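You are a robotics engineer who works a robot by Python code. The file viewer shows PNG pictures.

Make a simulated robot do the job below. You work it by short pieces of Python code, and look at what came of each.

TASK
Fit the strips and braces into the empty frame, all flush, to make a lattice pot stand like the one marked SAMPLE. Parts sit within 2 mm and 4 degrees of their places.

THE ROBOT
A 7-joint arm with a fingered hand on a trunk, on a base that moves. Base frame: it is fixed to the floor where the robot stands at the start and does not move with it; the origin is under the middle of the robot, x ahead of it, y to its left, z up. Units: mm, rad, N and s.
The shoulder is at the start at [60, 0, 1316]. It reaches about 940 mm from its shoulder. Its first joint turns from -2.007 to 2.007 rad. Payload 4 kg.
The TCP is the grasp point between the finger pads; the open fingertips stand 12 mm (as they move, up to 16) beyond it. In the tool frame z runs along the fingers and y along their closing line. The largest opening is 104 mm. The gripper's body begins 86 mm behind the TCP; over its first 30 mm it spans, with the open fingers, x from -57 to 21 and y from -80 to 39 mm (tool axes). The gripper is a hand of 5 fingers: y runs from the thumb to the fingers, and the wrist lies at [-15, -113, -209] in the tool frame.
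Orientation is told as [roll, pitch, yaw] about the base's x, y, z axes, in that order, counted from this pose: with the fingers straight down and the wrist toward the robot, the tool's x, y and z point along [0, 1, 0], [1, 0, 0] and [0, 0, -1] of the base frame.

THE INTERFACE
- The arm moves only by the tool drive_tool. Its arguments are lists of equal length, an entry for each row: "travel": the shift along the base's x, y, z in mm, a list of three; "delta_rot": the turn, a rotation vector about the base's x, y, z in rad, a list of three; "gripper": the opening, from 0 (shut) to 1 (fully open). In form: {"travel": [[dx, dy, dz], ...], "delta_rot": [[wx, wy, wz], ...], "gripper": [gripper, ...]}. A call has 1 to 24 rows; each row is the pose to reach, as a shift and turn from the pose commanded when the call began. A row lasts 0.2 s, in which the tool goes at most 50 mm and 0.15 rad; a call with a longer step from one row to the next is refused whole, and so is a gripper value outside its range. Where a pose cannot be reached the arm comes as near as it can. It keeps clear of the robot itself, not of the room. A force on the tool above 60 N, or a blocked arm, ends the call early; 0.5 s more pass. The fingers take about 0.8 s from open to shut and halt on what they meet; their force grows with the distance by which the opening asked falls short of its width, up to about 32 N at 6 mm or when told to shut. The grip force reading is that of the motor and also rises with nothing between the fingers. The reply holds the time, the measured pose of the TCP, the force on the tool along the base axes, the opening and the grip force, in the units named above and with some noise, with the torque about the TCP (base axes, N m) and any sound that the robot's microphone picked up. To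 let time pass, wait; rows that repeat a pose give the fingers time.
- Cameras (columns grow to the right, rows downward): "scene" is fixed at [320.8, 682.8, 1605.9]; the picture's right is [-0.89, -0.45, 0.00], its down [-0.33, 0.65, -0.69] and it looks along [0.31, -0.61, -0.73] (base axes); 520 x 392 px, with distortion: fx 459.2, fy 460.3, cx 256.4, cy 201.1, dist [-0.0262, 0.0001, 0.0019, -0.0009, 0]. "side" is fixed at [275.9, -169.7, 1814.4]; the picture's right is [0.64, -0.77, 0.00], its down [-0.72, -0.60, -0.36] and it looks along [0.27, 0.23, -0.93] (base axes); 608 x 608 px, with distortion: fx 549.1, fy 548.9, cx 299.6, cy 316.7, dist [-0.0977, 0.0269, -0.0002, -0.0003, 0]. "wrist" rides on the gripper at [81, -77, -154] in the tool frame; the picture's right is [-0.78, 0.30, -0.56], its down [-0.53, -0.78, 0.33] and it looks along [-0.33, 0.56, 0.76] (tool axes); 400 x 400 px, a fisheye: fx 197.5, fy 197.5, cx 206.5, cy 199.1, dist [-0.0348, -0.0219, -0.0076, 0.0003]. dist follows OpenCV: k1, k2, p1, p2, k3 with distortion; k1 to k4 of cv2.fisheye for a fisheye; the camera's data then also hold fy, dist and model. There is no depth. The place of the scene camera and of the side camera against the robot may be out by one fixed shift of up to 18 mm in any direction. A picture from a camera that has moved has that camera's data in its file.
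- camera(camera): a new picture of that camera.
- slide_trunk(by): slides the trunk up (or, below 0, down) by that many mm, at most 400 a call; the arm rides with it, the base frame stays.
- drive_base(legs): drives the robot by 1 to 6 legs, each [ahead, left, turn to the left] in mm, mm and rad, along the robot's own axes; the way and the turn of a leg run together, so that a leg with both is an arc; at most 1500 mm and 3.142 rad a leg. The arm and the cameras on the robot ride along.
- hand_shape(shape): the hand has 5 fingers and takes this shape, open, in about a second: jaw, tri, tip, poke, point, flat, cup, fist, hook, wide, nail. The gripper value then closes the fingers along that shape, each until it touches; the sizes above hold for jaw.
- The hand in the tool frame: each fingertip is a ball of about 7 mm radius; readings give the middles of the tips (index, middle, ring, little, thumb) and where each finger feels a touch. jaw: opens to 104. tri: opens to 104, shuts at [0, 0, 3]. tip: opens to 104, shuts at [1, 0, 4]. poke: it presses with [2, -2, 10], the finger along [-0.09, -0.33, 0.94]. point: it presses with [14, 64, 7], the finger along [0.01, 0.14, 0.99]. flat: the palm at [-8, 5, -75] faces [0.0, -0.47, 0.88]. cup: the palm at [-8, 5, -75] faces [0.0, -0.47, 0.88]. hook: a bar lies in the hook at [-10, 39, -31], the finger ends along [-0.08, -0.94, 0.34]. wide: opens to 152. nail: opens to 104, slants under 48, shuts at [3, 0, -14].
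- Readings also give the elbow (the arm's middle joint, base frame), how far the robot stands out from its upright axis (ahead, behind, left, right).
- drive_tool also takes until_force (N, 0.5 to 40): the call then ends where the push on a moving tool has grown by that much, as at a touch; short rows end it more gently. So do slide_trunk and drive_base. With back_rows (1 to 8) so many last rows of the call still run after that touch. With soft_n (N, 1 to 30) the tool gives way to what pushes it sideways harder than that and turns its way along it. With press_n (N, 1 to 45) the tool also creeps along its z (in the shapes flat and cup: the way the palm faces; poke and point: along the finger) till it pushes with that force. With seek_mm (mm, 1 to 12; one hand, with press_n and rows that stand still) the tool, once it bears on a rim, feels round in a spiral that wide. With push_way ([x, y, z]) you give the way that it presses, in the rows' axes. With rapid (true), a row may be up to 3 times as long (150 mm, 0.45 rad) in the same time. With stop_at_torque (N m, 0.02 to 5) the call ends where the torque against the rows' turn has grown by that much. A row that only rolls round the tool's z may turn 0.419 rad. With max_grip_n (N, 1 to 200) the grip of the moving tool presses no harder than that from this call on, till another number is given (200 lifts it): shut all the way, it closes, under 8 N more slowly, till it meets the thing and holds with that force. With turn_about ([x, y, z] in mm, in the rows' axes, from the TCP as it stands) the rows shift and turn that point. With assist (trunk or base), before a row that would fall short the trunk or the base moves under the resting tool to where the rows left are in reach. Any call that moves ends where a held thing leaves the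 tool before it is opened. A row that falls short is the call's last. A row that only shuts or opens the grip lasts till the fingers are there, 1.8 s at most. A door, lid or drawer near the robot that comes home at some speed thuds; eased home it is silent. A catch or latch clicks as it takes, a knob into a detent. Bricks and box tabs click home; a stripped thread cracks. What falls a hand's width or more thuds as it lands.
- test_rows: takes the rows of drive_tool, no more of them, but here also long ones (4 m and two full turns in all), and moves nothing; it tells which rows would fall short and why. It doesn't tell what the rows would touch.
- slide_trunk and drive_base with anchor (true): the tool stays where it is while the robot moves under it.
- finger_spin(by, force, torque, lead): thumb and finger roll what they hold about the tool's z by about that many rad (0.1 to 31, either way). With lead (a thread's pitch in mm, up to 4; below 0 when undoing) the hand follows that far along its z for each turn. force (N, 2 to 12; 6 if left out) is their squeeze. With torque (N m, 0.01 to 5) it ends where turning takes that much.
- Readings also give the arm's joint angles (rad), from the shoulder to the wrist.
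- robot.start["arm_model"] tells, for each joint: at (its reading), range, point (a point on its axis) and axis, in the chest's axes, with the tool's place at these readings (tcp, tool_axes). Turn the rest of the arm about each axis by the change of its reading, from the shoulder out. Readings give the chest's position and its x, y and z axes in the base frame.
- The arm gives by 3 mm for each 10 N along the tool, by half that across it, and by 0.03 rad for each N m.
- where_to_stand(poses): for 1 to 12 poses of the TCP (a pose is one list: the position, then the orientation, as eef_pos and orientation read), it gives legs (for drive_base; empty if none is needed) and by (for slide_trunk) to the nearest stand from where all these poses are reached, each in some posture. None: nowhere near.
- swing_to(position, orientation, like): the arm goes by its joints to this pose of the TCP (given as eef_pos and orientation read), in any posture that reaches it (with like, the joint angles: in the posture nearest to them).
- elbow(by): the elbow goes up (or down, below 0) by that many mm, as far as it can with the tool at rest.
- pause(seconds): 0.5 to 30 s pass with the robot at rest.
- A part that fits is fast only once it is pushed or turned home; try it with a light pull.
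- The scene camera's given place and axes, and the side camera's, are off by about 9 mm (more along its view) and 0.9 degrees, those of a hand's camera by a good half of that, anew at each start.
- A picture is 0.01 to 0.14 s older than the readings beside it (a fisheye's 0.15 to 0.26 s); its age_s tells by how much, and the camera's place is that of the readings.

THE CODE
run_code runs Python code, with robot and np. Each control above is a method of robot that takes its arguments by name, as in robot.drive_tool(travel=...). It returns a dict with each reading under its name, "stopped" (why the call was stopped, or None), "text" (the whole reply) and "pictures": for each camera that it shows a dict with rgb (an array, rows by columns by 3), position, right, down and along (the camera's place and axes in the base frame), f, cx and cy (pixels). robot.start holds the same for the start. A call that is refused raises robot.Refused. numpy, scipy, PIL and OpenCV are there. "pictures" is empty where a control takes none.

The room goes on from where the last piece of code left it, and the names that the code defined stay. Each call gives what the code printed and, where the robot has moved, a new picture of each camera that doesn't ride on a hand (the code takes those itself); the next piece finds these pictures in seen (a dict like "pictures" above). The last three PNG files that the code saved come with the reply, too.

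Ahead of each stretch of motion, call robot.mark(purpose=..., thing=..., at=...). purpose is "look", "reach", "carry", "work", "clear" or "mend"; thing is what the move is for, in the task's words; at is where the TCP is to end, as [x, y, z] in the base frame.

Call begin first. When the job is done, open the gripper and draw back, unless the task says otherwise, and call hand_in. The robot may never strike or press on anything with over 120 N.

Request:
begin()

```text
The code runs in /workdir/runs/start0.
time_s: 0.0
eef_pos: [353.7, -294.2, 1034.3]
orientation: [0.0, 0.0, 0.0]
wrist_force: [-0.5, -0.6, -0.4]
ft_torque: [-0.02, 0.0, 0.01]
gripper_width: 103.7
grip_force: 0.1
shape: jaw
fingertips: [[6.3, 58.2, 2.8], [-11.3, 59.3, 3.9], [-28.2, 58.8, -0.5], [-42.7, 57.9, -19.1], [0.2, -59.2, 2.2]]
joint angles: [1.585, 0.878, 0.63, 2.047, 1.054, 0.147, -2.243]
elbow: [58.0, -268.9, 1541.2]
trunk travel left (down, up): [-896.0, 94.0]
robot x, y, heading: [-0.8, 1.5, -0.006]
stands out: [429.0, 276.0, 276.0, 366.0]
chest position: [1.0, -0.9, 1314.3]
chest axes: [[1.0, 0.0, -0.0005], [0.0, 1.0, 0.0008], [0.0005, -0.0008, 1.0]]
at 0 s; pictures: scene, side
```

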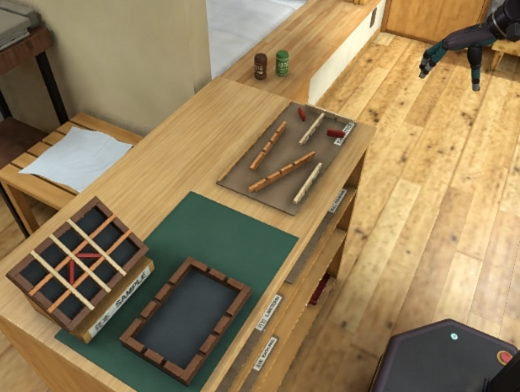

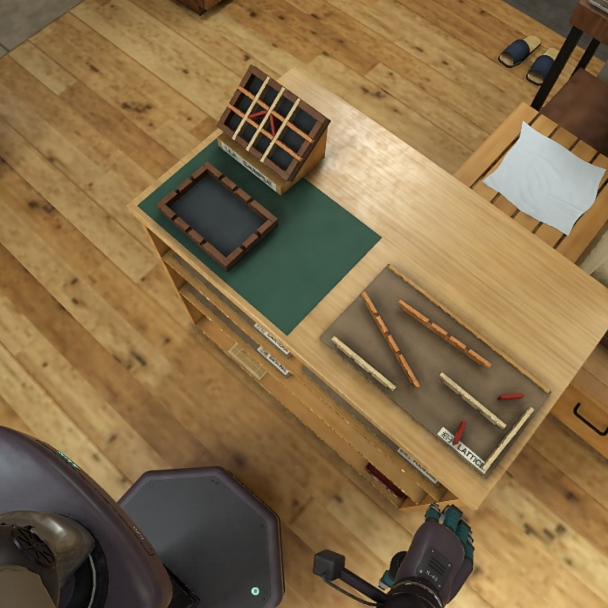

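```python
from PIL import Image
import cv2, json
print(robot.start.keys())
for k,v in robot.start.items():
    if k not in('pictures','text'): print(k,v)
P=robot.start['pictures']
for c in P:
    print(c,{k:v for k,v in P[c].items() if k!='rgb'})
def crop(img,box,s,name):
    im=Image.fromarray(img).crop(box); im=im.resize((int(im.width*s),int(im.height*s)),Image.LANCZOS); im.save(name)
crop(P['side']['rgb'],(130,50,350,290),5,'a.png')
crop(P['side']['rgb'],(310,250,570,500),4.5,'b.png')
crop(P['scene']['rgb'],(0,180,270,392),4.5,'c.png')
```

```text
dict_keys(['stopped', 'text', 'time_s', 'eef_pos', 'orientation', 'wrist_force', 'ft_torque', 'gripper_width', 'grip_force', 'shape', 'fingertips', 'joint angles', 'elbow', 'trunk travel left (down, up)', 'robot x, y, heading', 'stands out', 'chest position', 'chest axes', 'pictures', 'arm_model'])
stopped None
time_s 0.0
eef_pos [353.7, -294.2, 1034.3]
orientation [0.0, 0.0, 0.0]
wrist_force [-0.5, -0.6, -0.4]
ft_torque [-0.02, 0.0, 0.01]
gripper_width 103.7
grip_force 0.1
shape jaw
fingertips [[6.3, 58.2, 2.8], [-11.3, 59.3, 3.9], [-28.2, 58.8, -0.5], [-42.7, 57.9, -19.1], [0.2, -59.2, 2.2]]
joint angles [1.585, 0.878, 0.63, 2.047, 1.054, 0.147, -2.243]
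elbow [58.0, -268.9, 1541.2]
trunk travel left (down, up) [-896.0, 94.0]
robot x, y, heading [-0.8, 1.5, -0.006]
stands out [429.0, 276.0, 276.0, 366.0]
chest position [1.0, -0.9, 1314.3]
chest axes [[1.0, 0.0, -0.0005], [0.0, 1.0, 0.0008], [0.0005, -0.0008, 1.0]]
arm_model {'at': [1.58458, 0.8772, 0.63059, 2.0464, 1.05505, 0.14643, -2.24345], 'range': [[-1.95477, 1.95477], [-0.31416, 2.70526], [-2.56563, 2.56563], [0.03491, 2.6529], [-2.86234, 2.86234], [-2.00713, 2.00713], [-3.00197, 3.00197]], 'point': [[59.4, 1.0, -99.9], [59.4, 1.1, 0.1], [58.3, -79.6, 67.3], [55.6, -267.8, 224.1], [114.2, -280.7, 129.5], [238.7, -308.0, -71.4], [280.8, -308.1, -127.3]], 'axis': [[0.0005, -0.0008, -1.0], [0.9999, -0.0137, 0.0005], [-0.0109, -0.7683, 0.64], [0.8125, 0.3662, 0.4535], [0.5231, -0.1149, -0.8445], [0.6245, -0.6227, 0.4715], [0.6022, -0.0007, -0.7984]], 'slides': [False, False, False, False, False, False, False], 'tcp': [352.2, -293.2, -280.6], 'tool_axes': [[0.0, 1.0, -0.0008], [1.0, 0.0, 0.0004], [0.0004, -0.0008, -1.0]]}
scene {'position': array([ 320.8,  682.8, 1605.9]), 'right': array([-0.892, -0.452,  0.   ]), 'down': array([-0.3285,  0.6483, -0.6869]), 'along': array([ 0.3104, -0.6127, -0.7268]), 'f': 459.2, 'cx': 256.4, 'cy': 201.1, 'fy': 460.3, 'dist': array([-0.0262,  0.0001,  0.0019, -0.0009,  0.    ]), 'model': 'radial', 'age_s': 0.065}
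wrist {'position': array([ 275.5, -215.2, 1188. ]), 'right': array([ 0.2966, -0.7765,  0.556 ]), 'down': array([-0.7778, -0.5342, -0.3312]), 'along': array([ 0.5541, -0.3342, -0.7624]), 'f': 197.5, 'cx': 206.5, 'cy': 199.1, 'fy': 197.5, 'dist': array([-0.0348, -0.0219, -0.0076,  0.0003]), 'model': 'fisheye', 'age_s': 0.217}
side {'position': array([ 275.9, -169.7, 1814.4]), 'right': array([ 0.6424, -0.7664,  0.    ]), 'down': array([-0.7158, -0.5999, -0.3573]), 'along': array([ 0.2738,  0.2295, -0.934 ]), 'f': 549.1, 'cx': 299.6, 'cy': 316.7, 'fy': 548.9, 'dist': array([-0.0977,  0.0269, -0.0002, -0.0003,  0.    ]), 'model': 'radial', 'age_s': 0.108}
at 0 s; pictures: a.png, b.png, c.png
```

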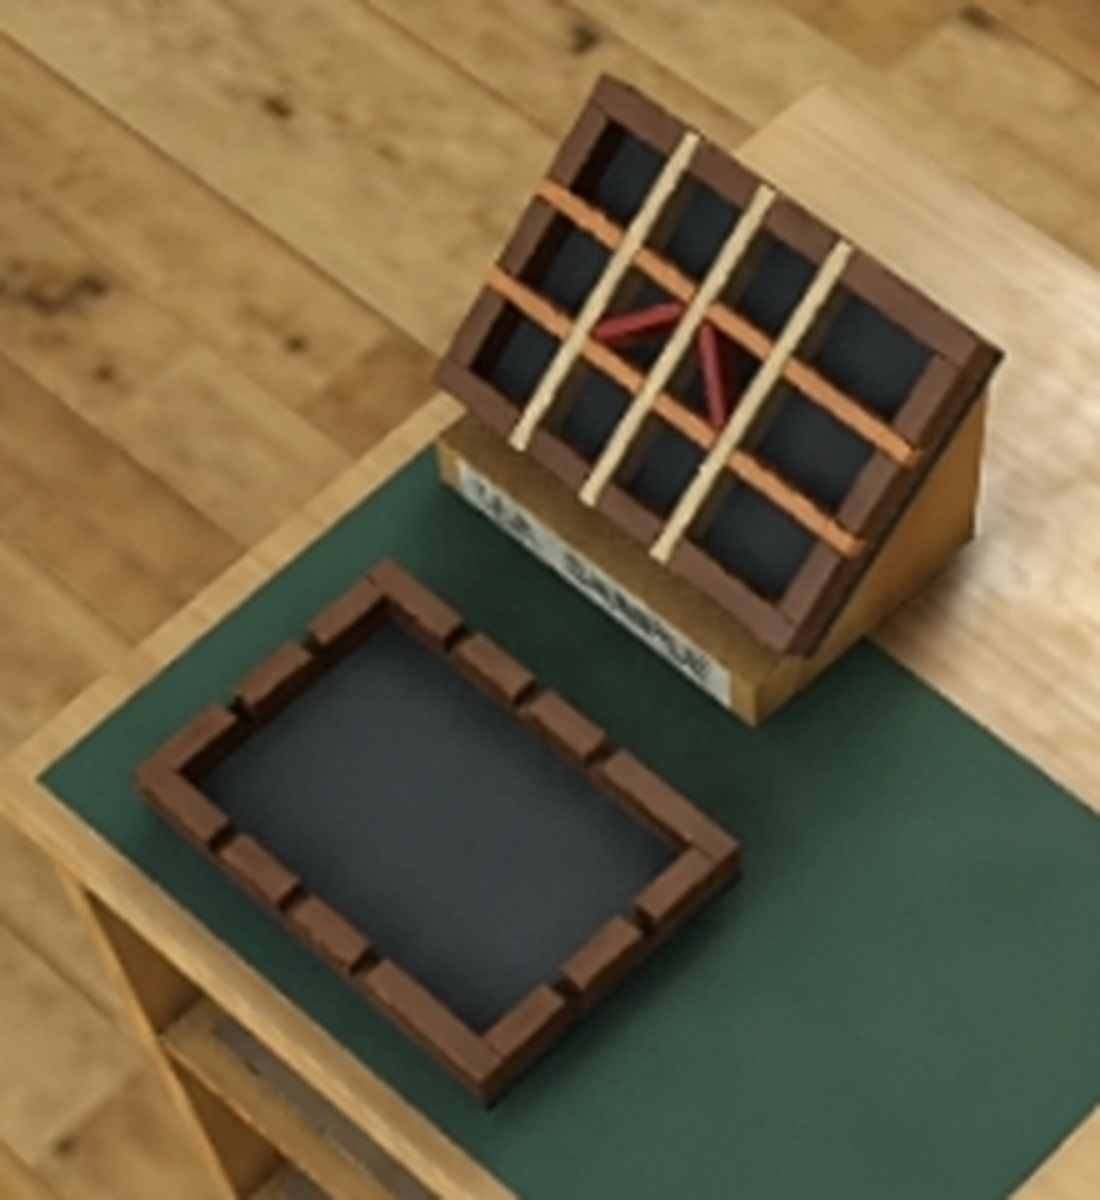

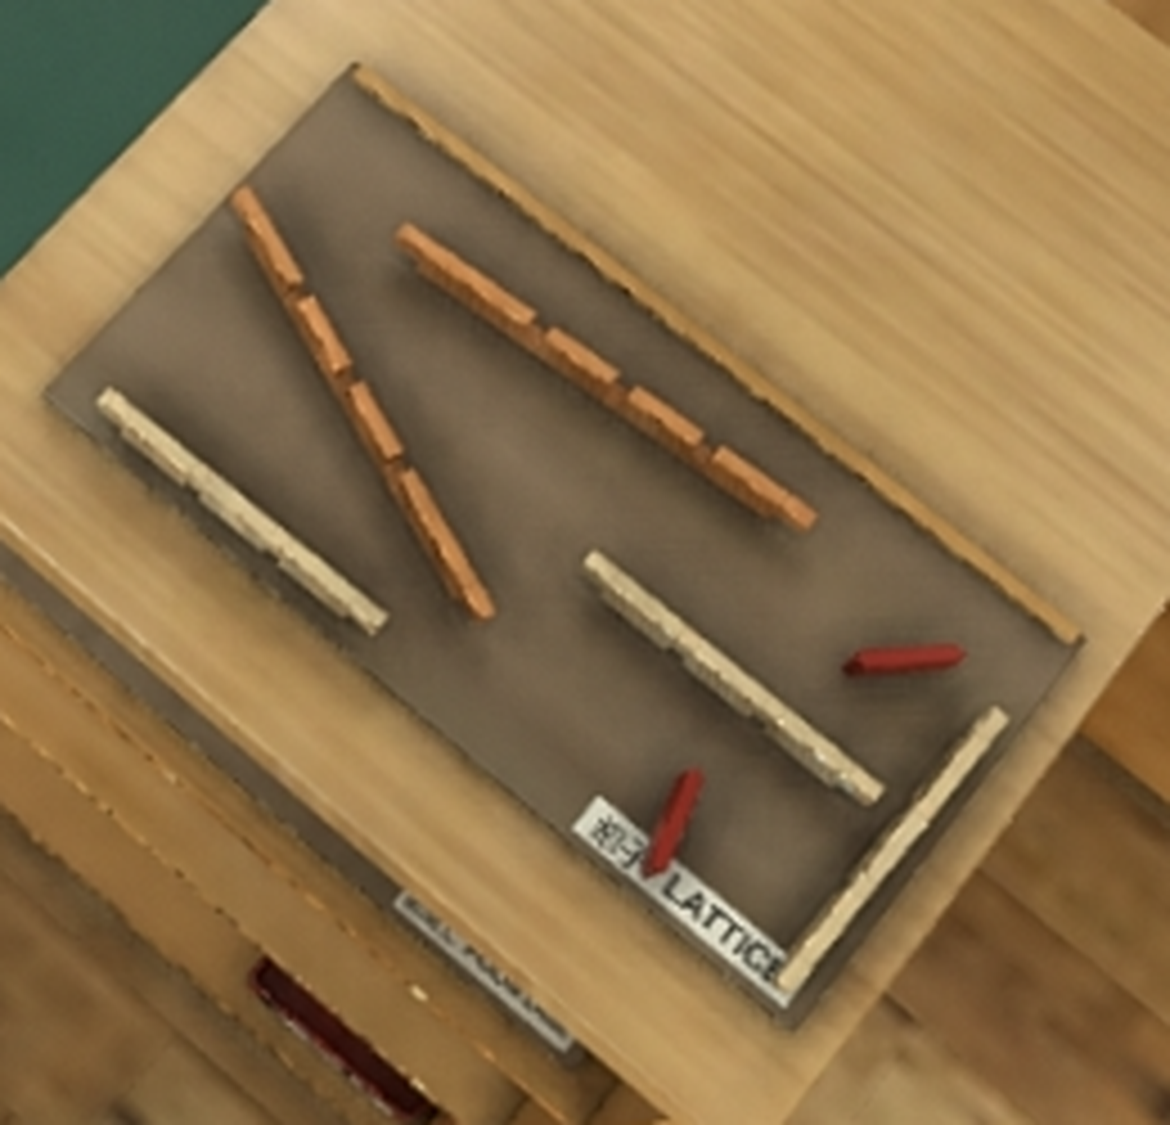

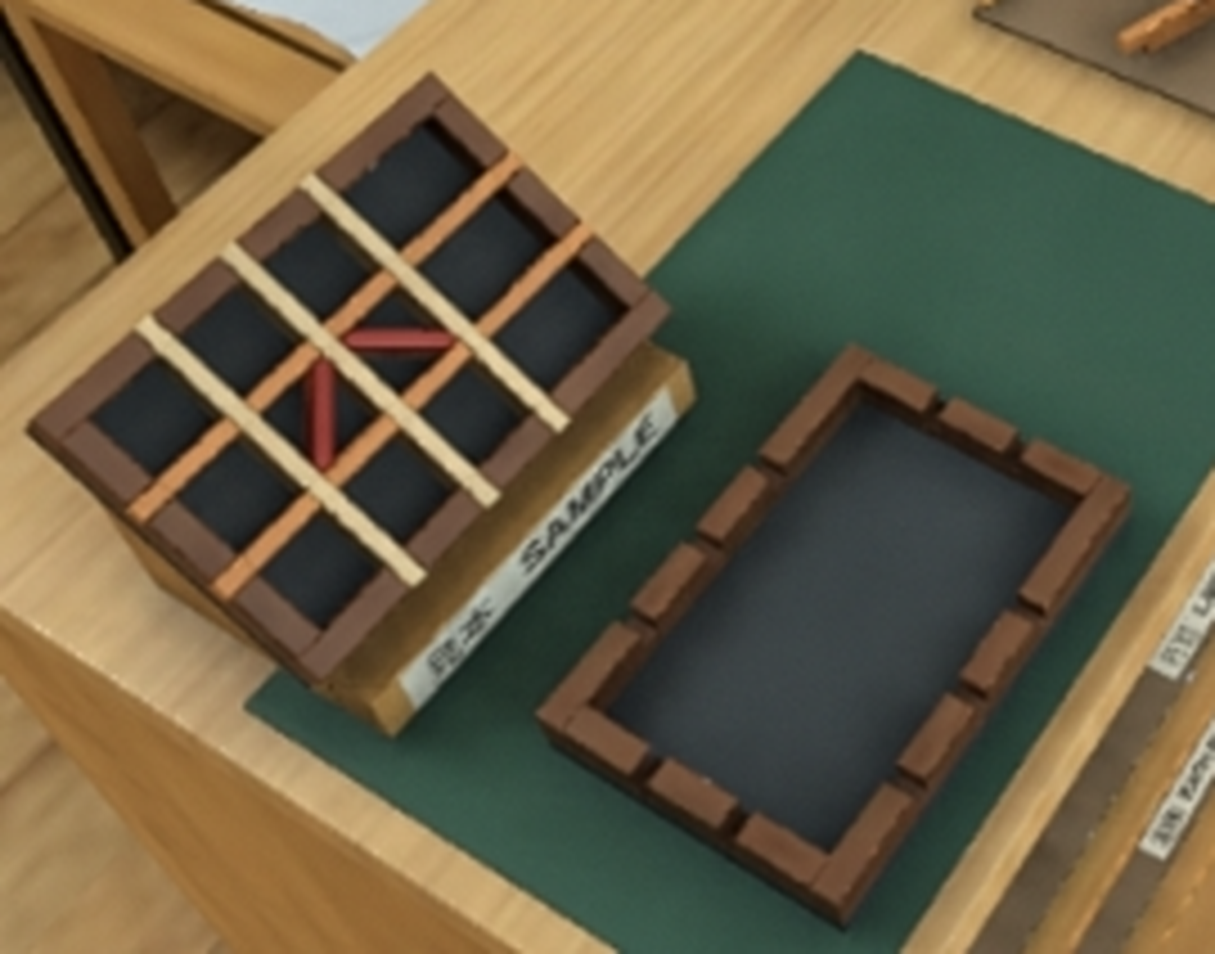

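```python
crop(P['scene']['rgb'],(205,90,375,225),7,'a.png')
crop(P['wrist']['rgb'],(0,0,400,400),3,'b.png')
crop(P['side']['rgb'],(300,460,520,608),4.5,'c.png')
print(robot.start['text'])
```

```text
time_s: 0.0
eef_pos: [353.7, -294.2, 1034.3]
orientation: [0.0, 0.0, 0.0]
wrist_force: [-0.5, -0.6, -0.4]
ft_torque: [-0.02, 0.0, 0.01]
gripper_width: 103.7
grip_force: 0.1
shape: jaw
fingertips: [[6.3, 58.2, 2.8], [-11.3, 59.3, 3.9], [-28.2, 58.8, -0.5], [-42.7, 57.9, -19.1], [0.2, -59.2, 2.2]]
joint angles: [1.585, 0.878, 0.63, 2.047, 1.054, 0.147, -2.243]
elbow: [58.0, -268.9, 1541.2]
trunk travel left (down, up): [-896.0, 94.0]
robot x, y, heading: [-0.8, 1.5, -0.006]
stands out: [429.0, 276.0, 276.0, 366.0]
chest position: [1.0, -0.9, 1314.3]
chest axes: [[1.0, 0.0, -0.0005], [0.0, 1.0, 0.0008], [0.0005, -0.0008, 1.0]]
at 0 s; pictures: a.png, b.png, c.png
```

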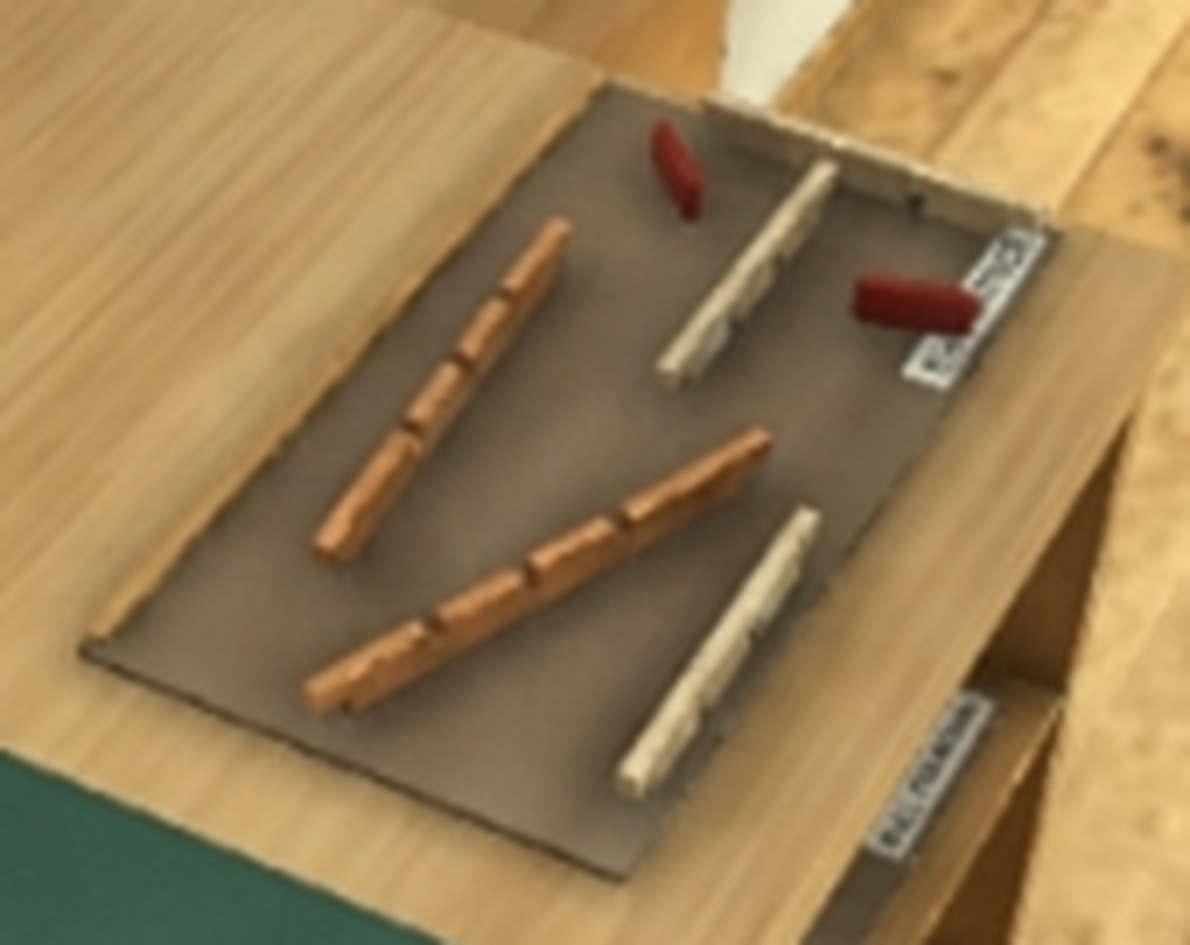

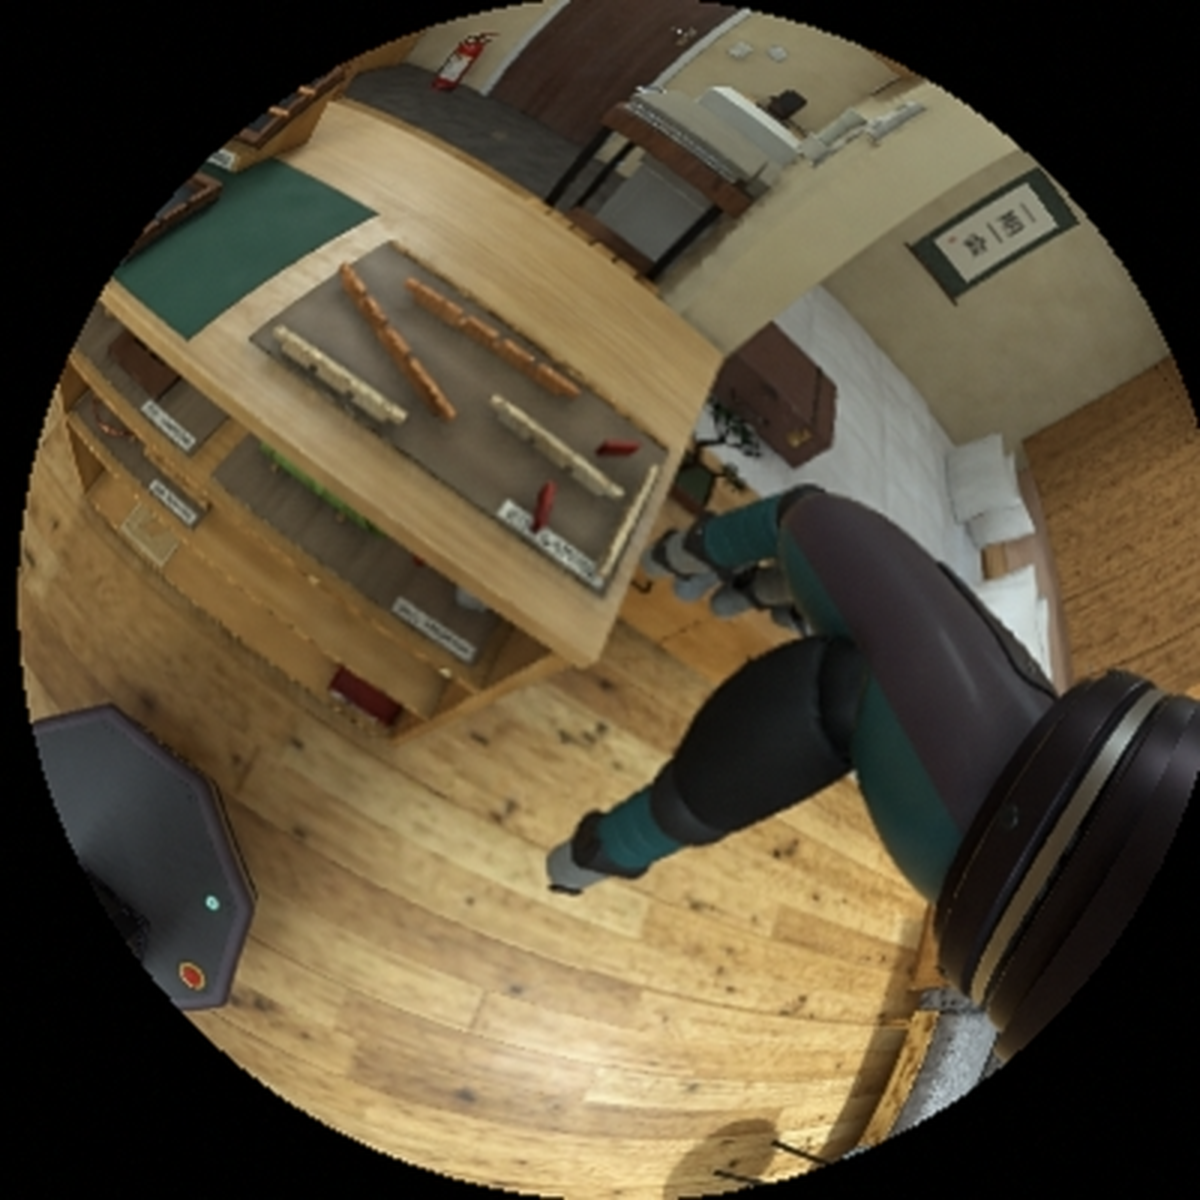

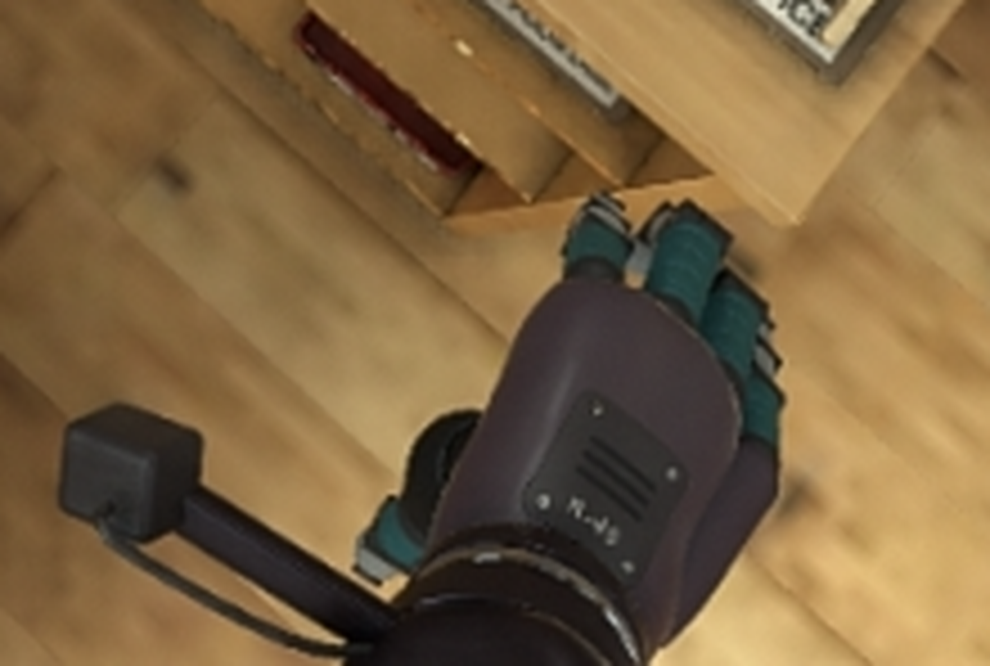

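```python
from scipy.spatial.transform import Rotation as Rot
from scipy.optimize import least_squares
np.set_printoptions(precision=2,suppress=True,linewidth=160)
def camR(c): return np.array([c['right'],c['down'],c['along']],float)
def proj(c,X):
    X=np.atleast_2d(np.asarray(X,float)); p=(X-c['position'])@camR(c).T
    d=c['dist']
    if c['model']=='fisheye':
        r=np.hypot(p[:,0],p[:,1]); th=np.arctan2(r,p[:,2])
        td=th*(1+d[0]*th**2+d[1]*th**4+d[2]*th**6+d[3]*th**8)
        s=td/np.maximum(r,1e-9); x=p[:,0]*s; y=p[:,1]*s
    else:
        a=p[:,0]/p[:,2]; b=p[:,1]/p[:,2]; r2=a*a+b*b
        k=1+d[0]*r2+d[1]*r2**2+d[4]*r2**3
        x=a*k+2*d[2]*a*b+d[3]*(r2+2*a*a); y=b*k+d[2]*(r2+2*b*b)+2*d[3]*a*b
    return np.stack([c['f']*x+c['cx'],c['fy']*y+c['cy']],1)
def ray(c,uv):
    uv=np.atleast_2d(np.asarray(uv,float)); x=(uv[:,0]-c['cx'])/c['f']; y=(uv[:,1]-c['cy'])/c['fy']; d=c['dist']
    if c['model']=='fisheye':
        td=np.hypot(x,y); th=td.copy()
        for i in range(30):
            f=th*(1+d[0]*th**2+d[1]*th**4+d[2]*th**6+d[3]*th**8)-td
            g=1+3*d[0]*th**2+5*d[1]*th**4+7*d[2]*th**6+9*d[3]*th**8
            th=th-f/g
        s=np.sin(th)/np.maximum(td,1e-9); v=np.stack([x*s,y*s,np.cos(th)],1)
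    else:
        a=x.copy();b=y.copy()
        for i in range(30):
            r2=a*a+b*b;k=1+d[0]*r2+d[1]*r2**2+d[4]*r2**3
            a=(x-2*d[2]*a*b-d[3]*(r2+2*a*a))/k; b=(y-d[2]*(r2+2*b*b)-2*d[3]*a*b)/k
        v=np.stack([a,b,np.ones_like(a)],1); v/=np.linalg.norm(v,axis=1,keepdims=True)
    return v@np.linalg.inv(camR(c)).T
def onz(c,uv,z):
    v=ray(c,uv); t=(z-c['position'][2])/v[:,2]; return c['position']+v*t[:,None]
def tri(obs):
    A=np.zeros((3,3));b=np.zeros(3)
    for c,uv in obs:
        v=ray(c,uv)[0]; M=np.eye(3)-np.outer(v,v); A+=M; b+=M@c['position']
    X=np.linalg.solve(A,b)
    return X,[ (proj(c,X)[0]-uv) for c,uv in obs]
def avgcam(name,n=8):
    ims=[];
    for i in range(n):
        r=robot.camera(camera=name); c=r['pictures'][name]; ims.append(c['rgb'].astype(float))
    c=dict(c); c['std']=np.std(ims,0).mean(); c['rgb']=np.mean(ims,0); return c
S0=avgcam('side');C0=avgcam('scene');W0=avgcam('wrist')
print(S0['std'],C0['std'],W0['std'])
def u8(a): return np.clip(a,0,255).astype(np.uint8)
def sa(u,v): return (130+u/5-.5,50+v/5-.5)
def sb(u,v): return (310+u/4.5-.5,250+v/4.5-.5)
def cc(u,v): return (0+u/4.5-.5,180+v/4.5-.5)
def ca(u,v): return (205+u/7-.5,90+v/7-.5)
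def wb(u,v): return (u/3-.5,v/3-.5)
pts={'fr_farleft':(sa(385,560),cc(538,714),None),'fr_farright':(sa(740,848),cc(855,345),None),'fr_nearright':(sa(487,1078),cc(1130,487),None),'fr_nearleft':(sa(133,772),cc(845,905),None),
'mat_farright':((381,237.5),cc(860,50),wb(378,213)),'mat_nearright':((288,333),(298,237),wb(190,338)),
'tray_fl':(sb(355,63),ca(80,652),wb(392,240)),'tray_nl':(sb(47,395),ca(622,878),wb(250,340)),'tray_fr':(sb(1083,640),ca(605,83),wb(668,452)),'tray_nr':(sb(793,1028),ca(1062,232),wb(605,597)),
'L1a':(sb(241,193),ca(312,690),wb(346,267)),'L1b':(sb(485,610),ca(765,433),wb(450,412)),'L2a':(sb(403,232),ca(327,540),wb(410,283)),'L2b':(sb(812,517),ca(562,222),wb(577,390)),
'smp_tl':(sa(606,73),cc(28,428),None),'smp_tr':(sa(985,345),cc(430,72),None),'smp_br':(sa(785,650),cc(668,308),None),'smp_bl':(sa(435,378),cc(315,680),None)}
for k,(a,b,w) in pts.items():
    X,e=tri([(S0,a),(C0,b)]); s=f"{k} {X} {np.array(e).ravel()}"
    if w: 
        X2,e2=tri([(S0,a),(W0,w)]); X3,e3=tri([(C0,b),(W0,w)]); s+=f" | {X2} {X3}"
    print(s)
```

```text
0.7091315537303927 0.7249146638223105 4.892128755717785
fr_farleft [708.75 451.43 845.25] [ 0.84 -1.39  1.63  1.07]
fr_farright [696.97 240.74 843.31] [ 0.49 -0.74  0.72  0.5 ]
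fr_nearright [552.83 249.51 841.17] [ 0.05 -0.05  0.06  0.05]
fr_nearleft [562.7  459.51 842.55] [ 0.27 -0.35  0.46  0.32]
mat_farright [812.96  59.33 817.22] [ 0.53 -0.8   0.65  0.49] | [827.45  67.88 784.72] [813.49  56.43 804.68]
mat_nearright [528.18  71.4  815.  ] [-0.19  0.23 -0.23 -0.13] | [536.77  78.51 784.65] [527.74  64.44 803.94]
tray_fl [771.34  10.98 821.14] [ 0.25 -0.34  0.27  0.21] | [785.1   15.95 792.12] [772.71   6.04 809.25]
tray_nl [561.63  18.39 817.06] [ 0.2  -0.26  0.24  0.14] | [569.65  23.76 787.4 ] [561.08  12.3  806.56]
tray_fr [ 748.78 -382.66  825.7 ] [-0.81  1.16 -0.74 -0.5 ] | [ 774.63 -388.17  780.22] [ 739.25 -373.53  821.23]
tray_nr [ 543.09 -374.79  822.52] [-0.31  0.41 -0.29 -0.16] | [ 553.67 -377.55  792.38] [ 536.58 -363.12  826.59]
L1a [680.62   8.08 840.36] [ 0.46 -0.64  0.54  0.36] | [694.88  13.74 803.51] [682.09   0.4  825.19]
L1b [ 595.04 -180.56  844.37] [-0.19  0.27 -0.21 -0.12] | [ 604.46 -178.21  815.92] [ 590.38 -179.61  839.7 ]
L2a [708.83 -56.83 844.23] [ 0.35 -0.48  0.38  0.26] | [725.23 -51.8  804.3 ] [708.33 -62.61 829.77]
L2b [ 713.51 -262.57  844.17] [-0.25  0.38 -0.26 -0.16] | [ 730.35 -261.55  808.93] [ 706.97 -257.74  838.83]
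smp_tl [896.22 481.46 957.97] [ 0.56 -1.28  1.39  1.01]
smp_tr [882.88 268.44 959.79] [ 0.63 -1.24  1.1   0.87]
smp_br [768.82 276.99 870.12] [ 0.56 -0.93  0.9   0.65]
smp_bl [782.25 486.95 868.93] [ 0.88 -1.66  1.93  1.28]
at 0 s; pictures: none, as the robot has not moved
```

```python
def topview(c,x0,x1,y0,y1,z,s=4,grid=None,gain=1.0):
    # up = +x, left = +y
    H=int((x1-x0)*s);Wd=int((y1-y0)*s)
    xs=x1-(np.arange(H)+.5)/s; ys=y1-(np.arange(Wd)+.5)/s
    X,Y=np.meshgrid(xs,ys,indexing='ij')
    uv=proj(c,np.stack([X.ravel(),Y.ravel(),np.full(X.size,z)],1)).reshape(H,Wd,2).astype(np.float32)
    im=u8(gain*cv2.remap(np.asarray(c['rgb'],np.float32),uv[...,0],uv[...,1],cv2.INTER_CUBIC)).copy()
    if grid:
        for x in np.arange(np.ceil(x0/grid)*grid,x1,grid):
            r=int((x1-x)*s); cv2.line(im,(0,r),(12,r),(255,255,0),1); cv2.putText(im,str(int(x)),(14,r+4),0,.4,(255,255,0),1)
        for y in np.arange(np.ceil(y0/grid)*grid,y1,grid):
            r=int((y1-y)*s); cv2.line(im,(r,0),(r,12),(255,255,0),1); cv2.putText(im,str(int(y)),(r-12,24),0,.4,(255,255,0),1)
    return im
def save(im,n): Image.fromarray(u8(im)).save(n)
save(np.vstack([topview(S0,530,730,220,480,843,4,20,1.4),topview(C0,530,730,220,480,843,4,20,1.4)]),'a.png')
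save(np.vstack([topview(S0,530,790,-400,40,843,3,20,1.2),topview(C0,530,790,-400,40,843,3,20,1.2)]),'b.png')
crop(u8(W0['rgb']),(70,70,240,215),7,'c.png')
```

```text
at 0 s; pictures: a.png, b.png, c.png
```

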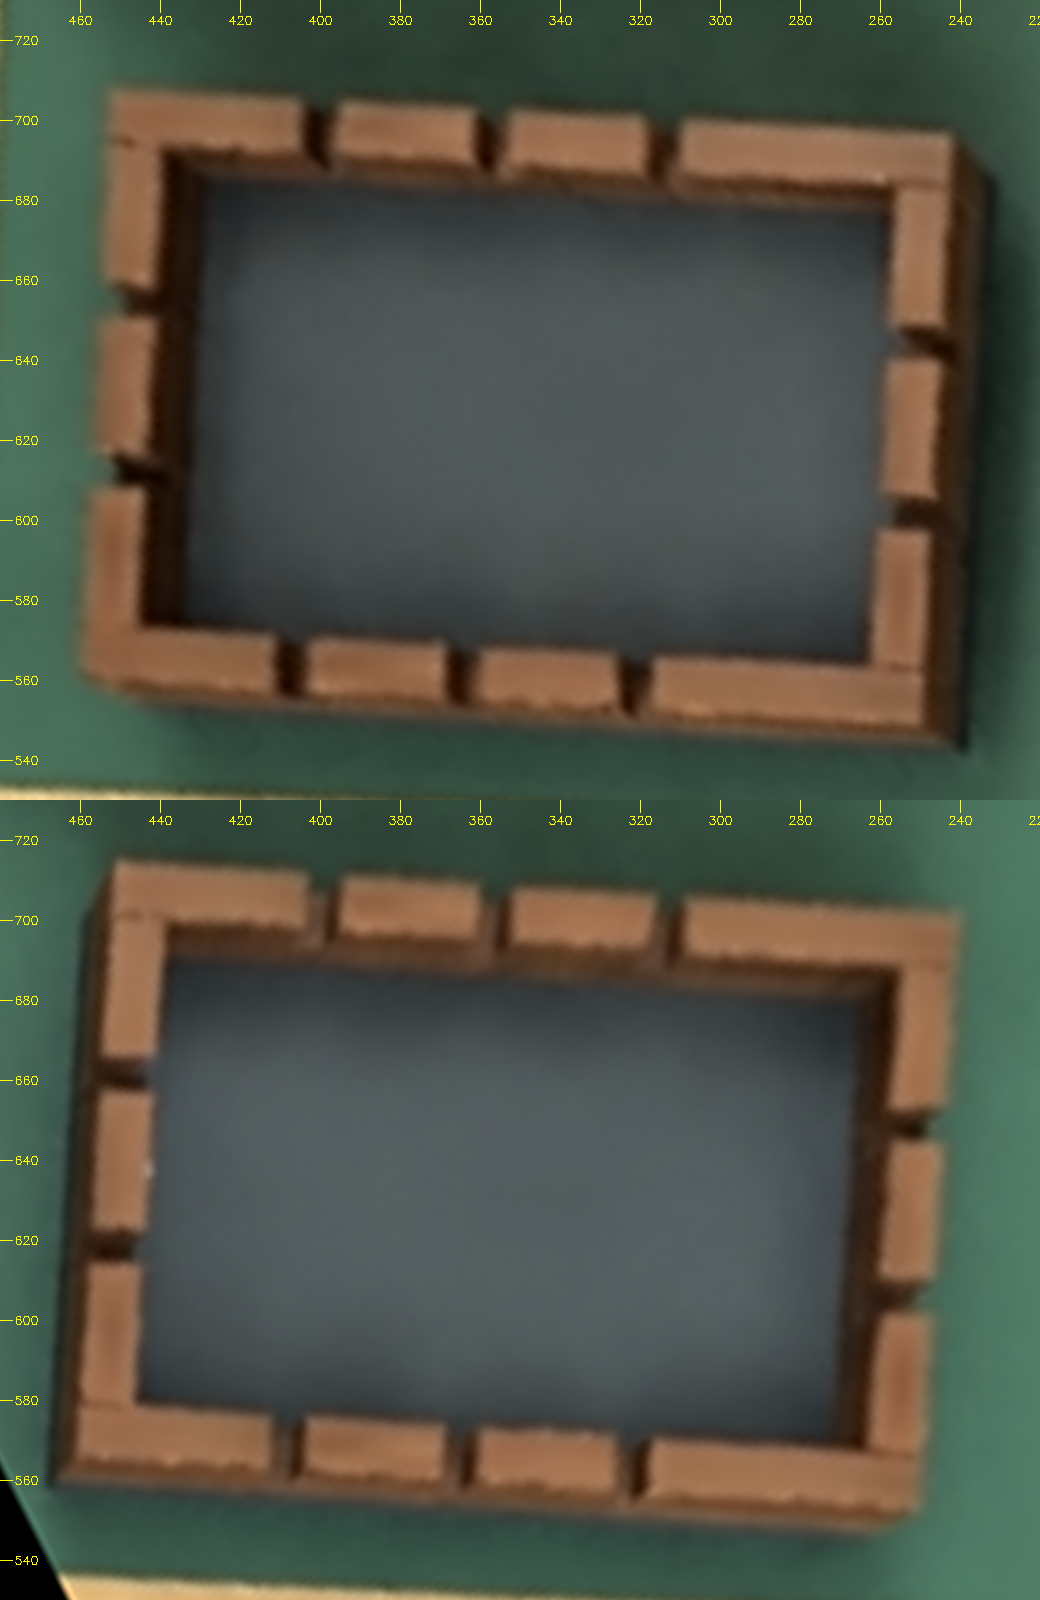

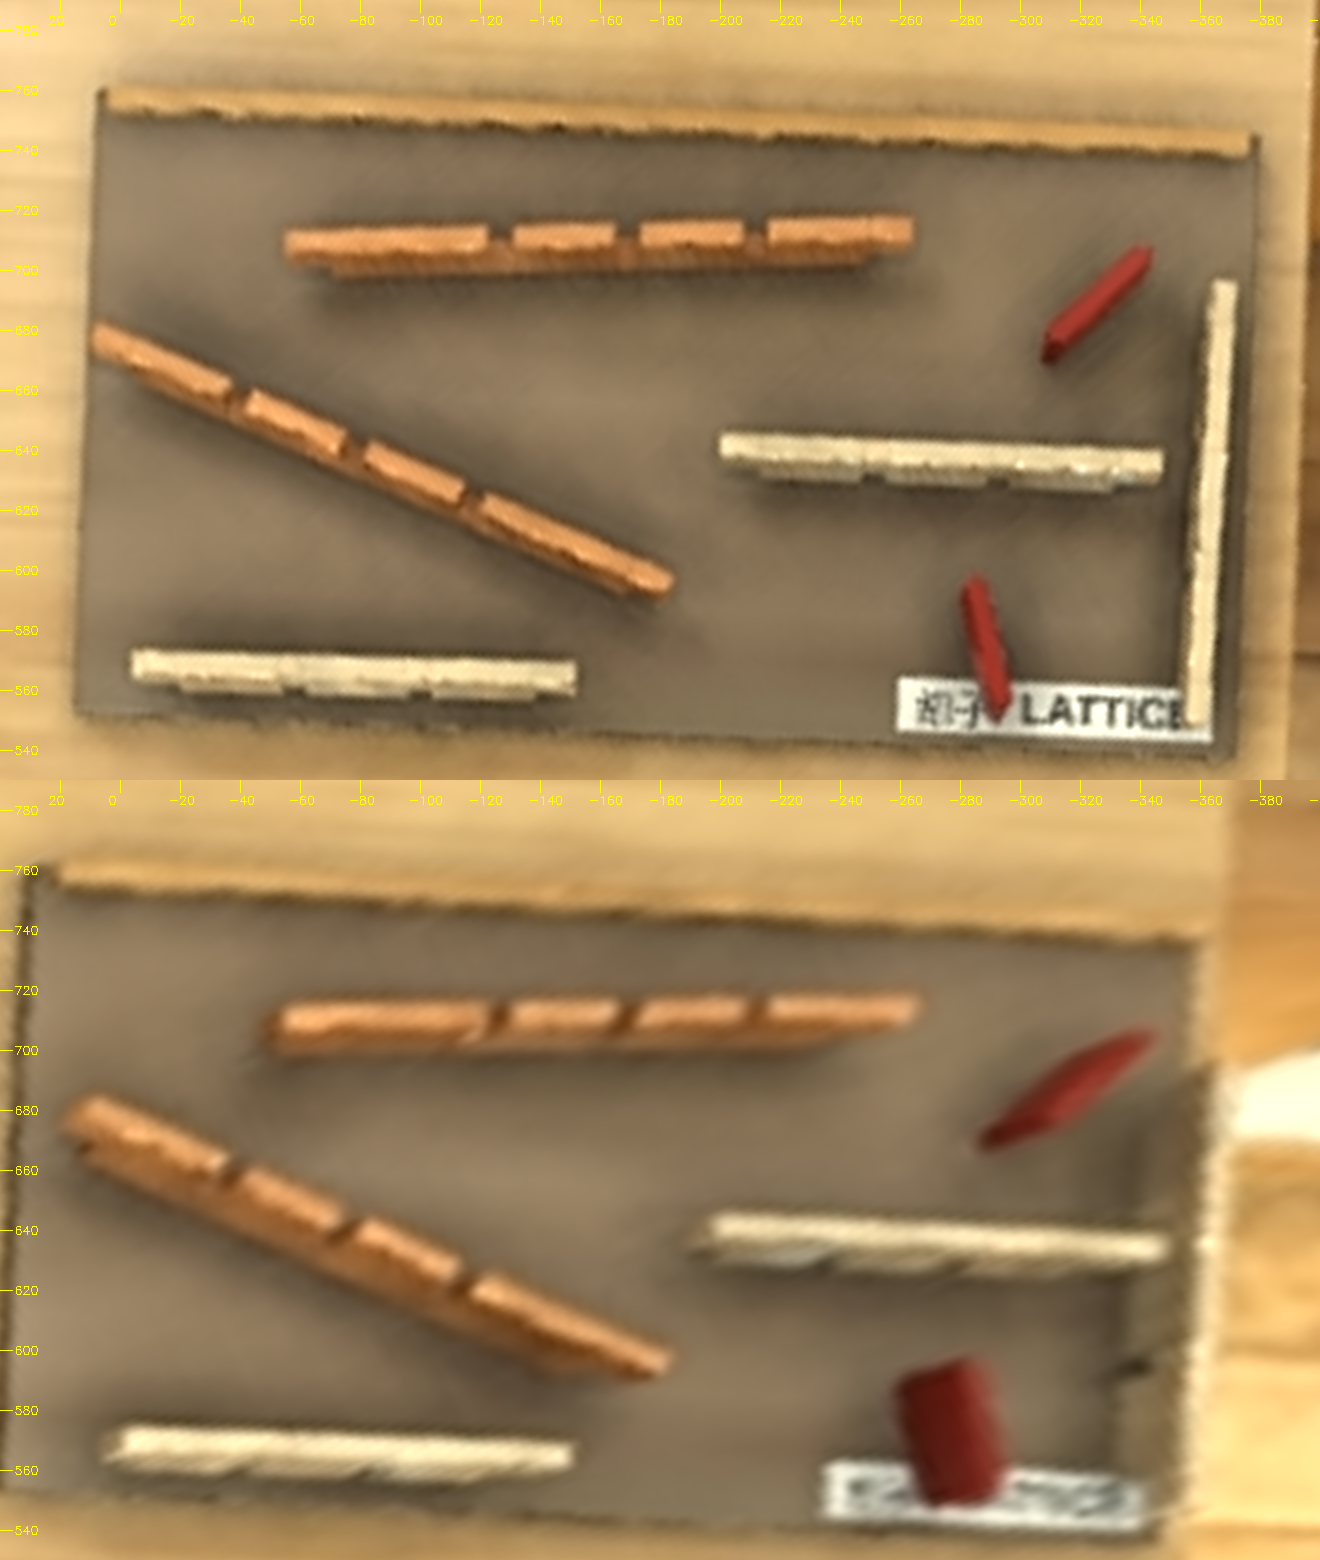

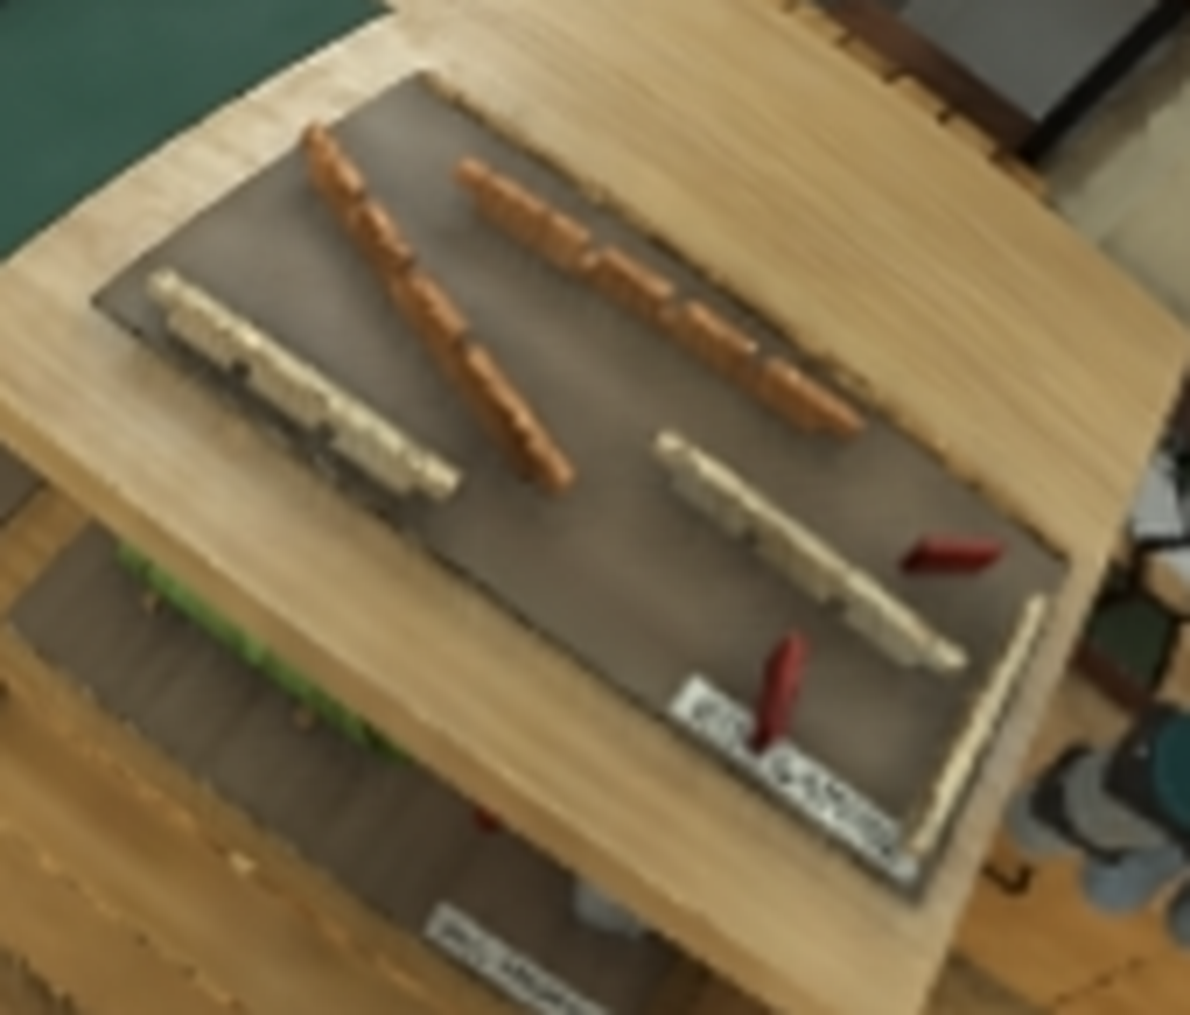

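```python
AM=robot.start['arm_model']
q0=np.array(AM['at']);JP=np.array(AM['point']);JA=np.array(AM['axis']);JA/=np.linalg.norm(JA,axis=1,keepdims=True);JR=np.array(AM['range'])
R0=np.array([[0,1,0],[1,0,0],[0,0,-1.]]).T
def Rtool(o): return Rot.from_euler('xyz',o).as_matrix()@R0
def fk(q,allp=False):
    R=np.eye(3);t=np.zeros(3);ps=[]
    for i in range(7):
        ps.append(R@JP[i]+t)
        Ri=Rot.from_rotvec(JA[i]*(q[i]-q0[i])).as_matrix()
        t=R@(JP[i]-Ri@JP[i])+t; R=R@Ri
    p=R@np.array(AM['tcp'])+t; Rt=R@np.array(AM['tool_axes']).T
    return (p,Rt,ps) if allp else (p,Rt)
print(np.linalg.norm(JP[3]-JP[1]),np.linalg.norm(JP[5]-JP[3]))
d=np.radians
poses={'L1pick':[637,-87,825,0,0,d(-24)],'L1place':[650,350,830,0,0,d(-3)],'L2pick':[711,-160,825,0,0,d(1)],'L2place':[607,352,830,0,0,d(177)],
'S1pick':[566,-78,825,0,0,d(-1)],'Spl1':[630,404,830,0,0,d(87)],'Spl3':[626,318,830,0,0,d(87)],'S2pick':[638,-274,825,0,0,0],'S3pick':[623,-362,825,0,0,d(-93)],
'B1pick':[690,-327,825,0,0,d(45)],'Bpl1':[630,382,830,0,0,d(42)],'Bpl2':[628,340,830,0,0,d(-48)]}
r=robot.where_to_stand(poses=list(poses.values())); print(r['text'])
for k,v in poses.items():
    print(k,robot.where_to_stand(poses=[v])['text'].replace('\n',' | '))
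```

```text
349.99664284104216 349.945567195814
legs: [[225.0, 0.0, 0.0]]
by: -100.0
L1pick legs: [] | by: 0.0
L1place legs: [[75.0, 75.0, 0.0]] | by: 0.0
L2pick legs: [[75.0, -75.0, 0.0]] | by: 0.0
L2place legs: [[225.0, 150.0, 0.0]] | by: 0.0
S1pick legs: [] | by: 0.0
Spl1 legs: [[150.0, 75.0, 0.0]] | by: 0.0
Spl3 legs: [[150.0, 0.0, 0.0]] | by: 0.0
S2pick legs: [[75.0, 0.0, 0.0]] | by: 0.0
S3pick legs: [[150.0, 0.0, 0.0]] | by: 0.0
B1pick legs: [[225.0, -75.0, 0.0]] | by: 0.0
Bpl1 legs: [[75.0, 75.0, 0.0]] | by: 0.0
Bpl2 legs: [[75.0, 75.0, 0.0]] | by: -100.0
at 0 s; pictures: scene, side
```

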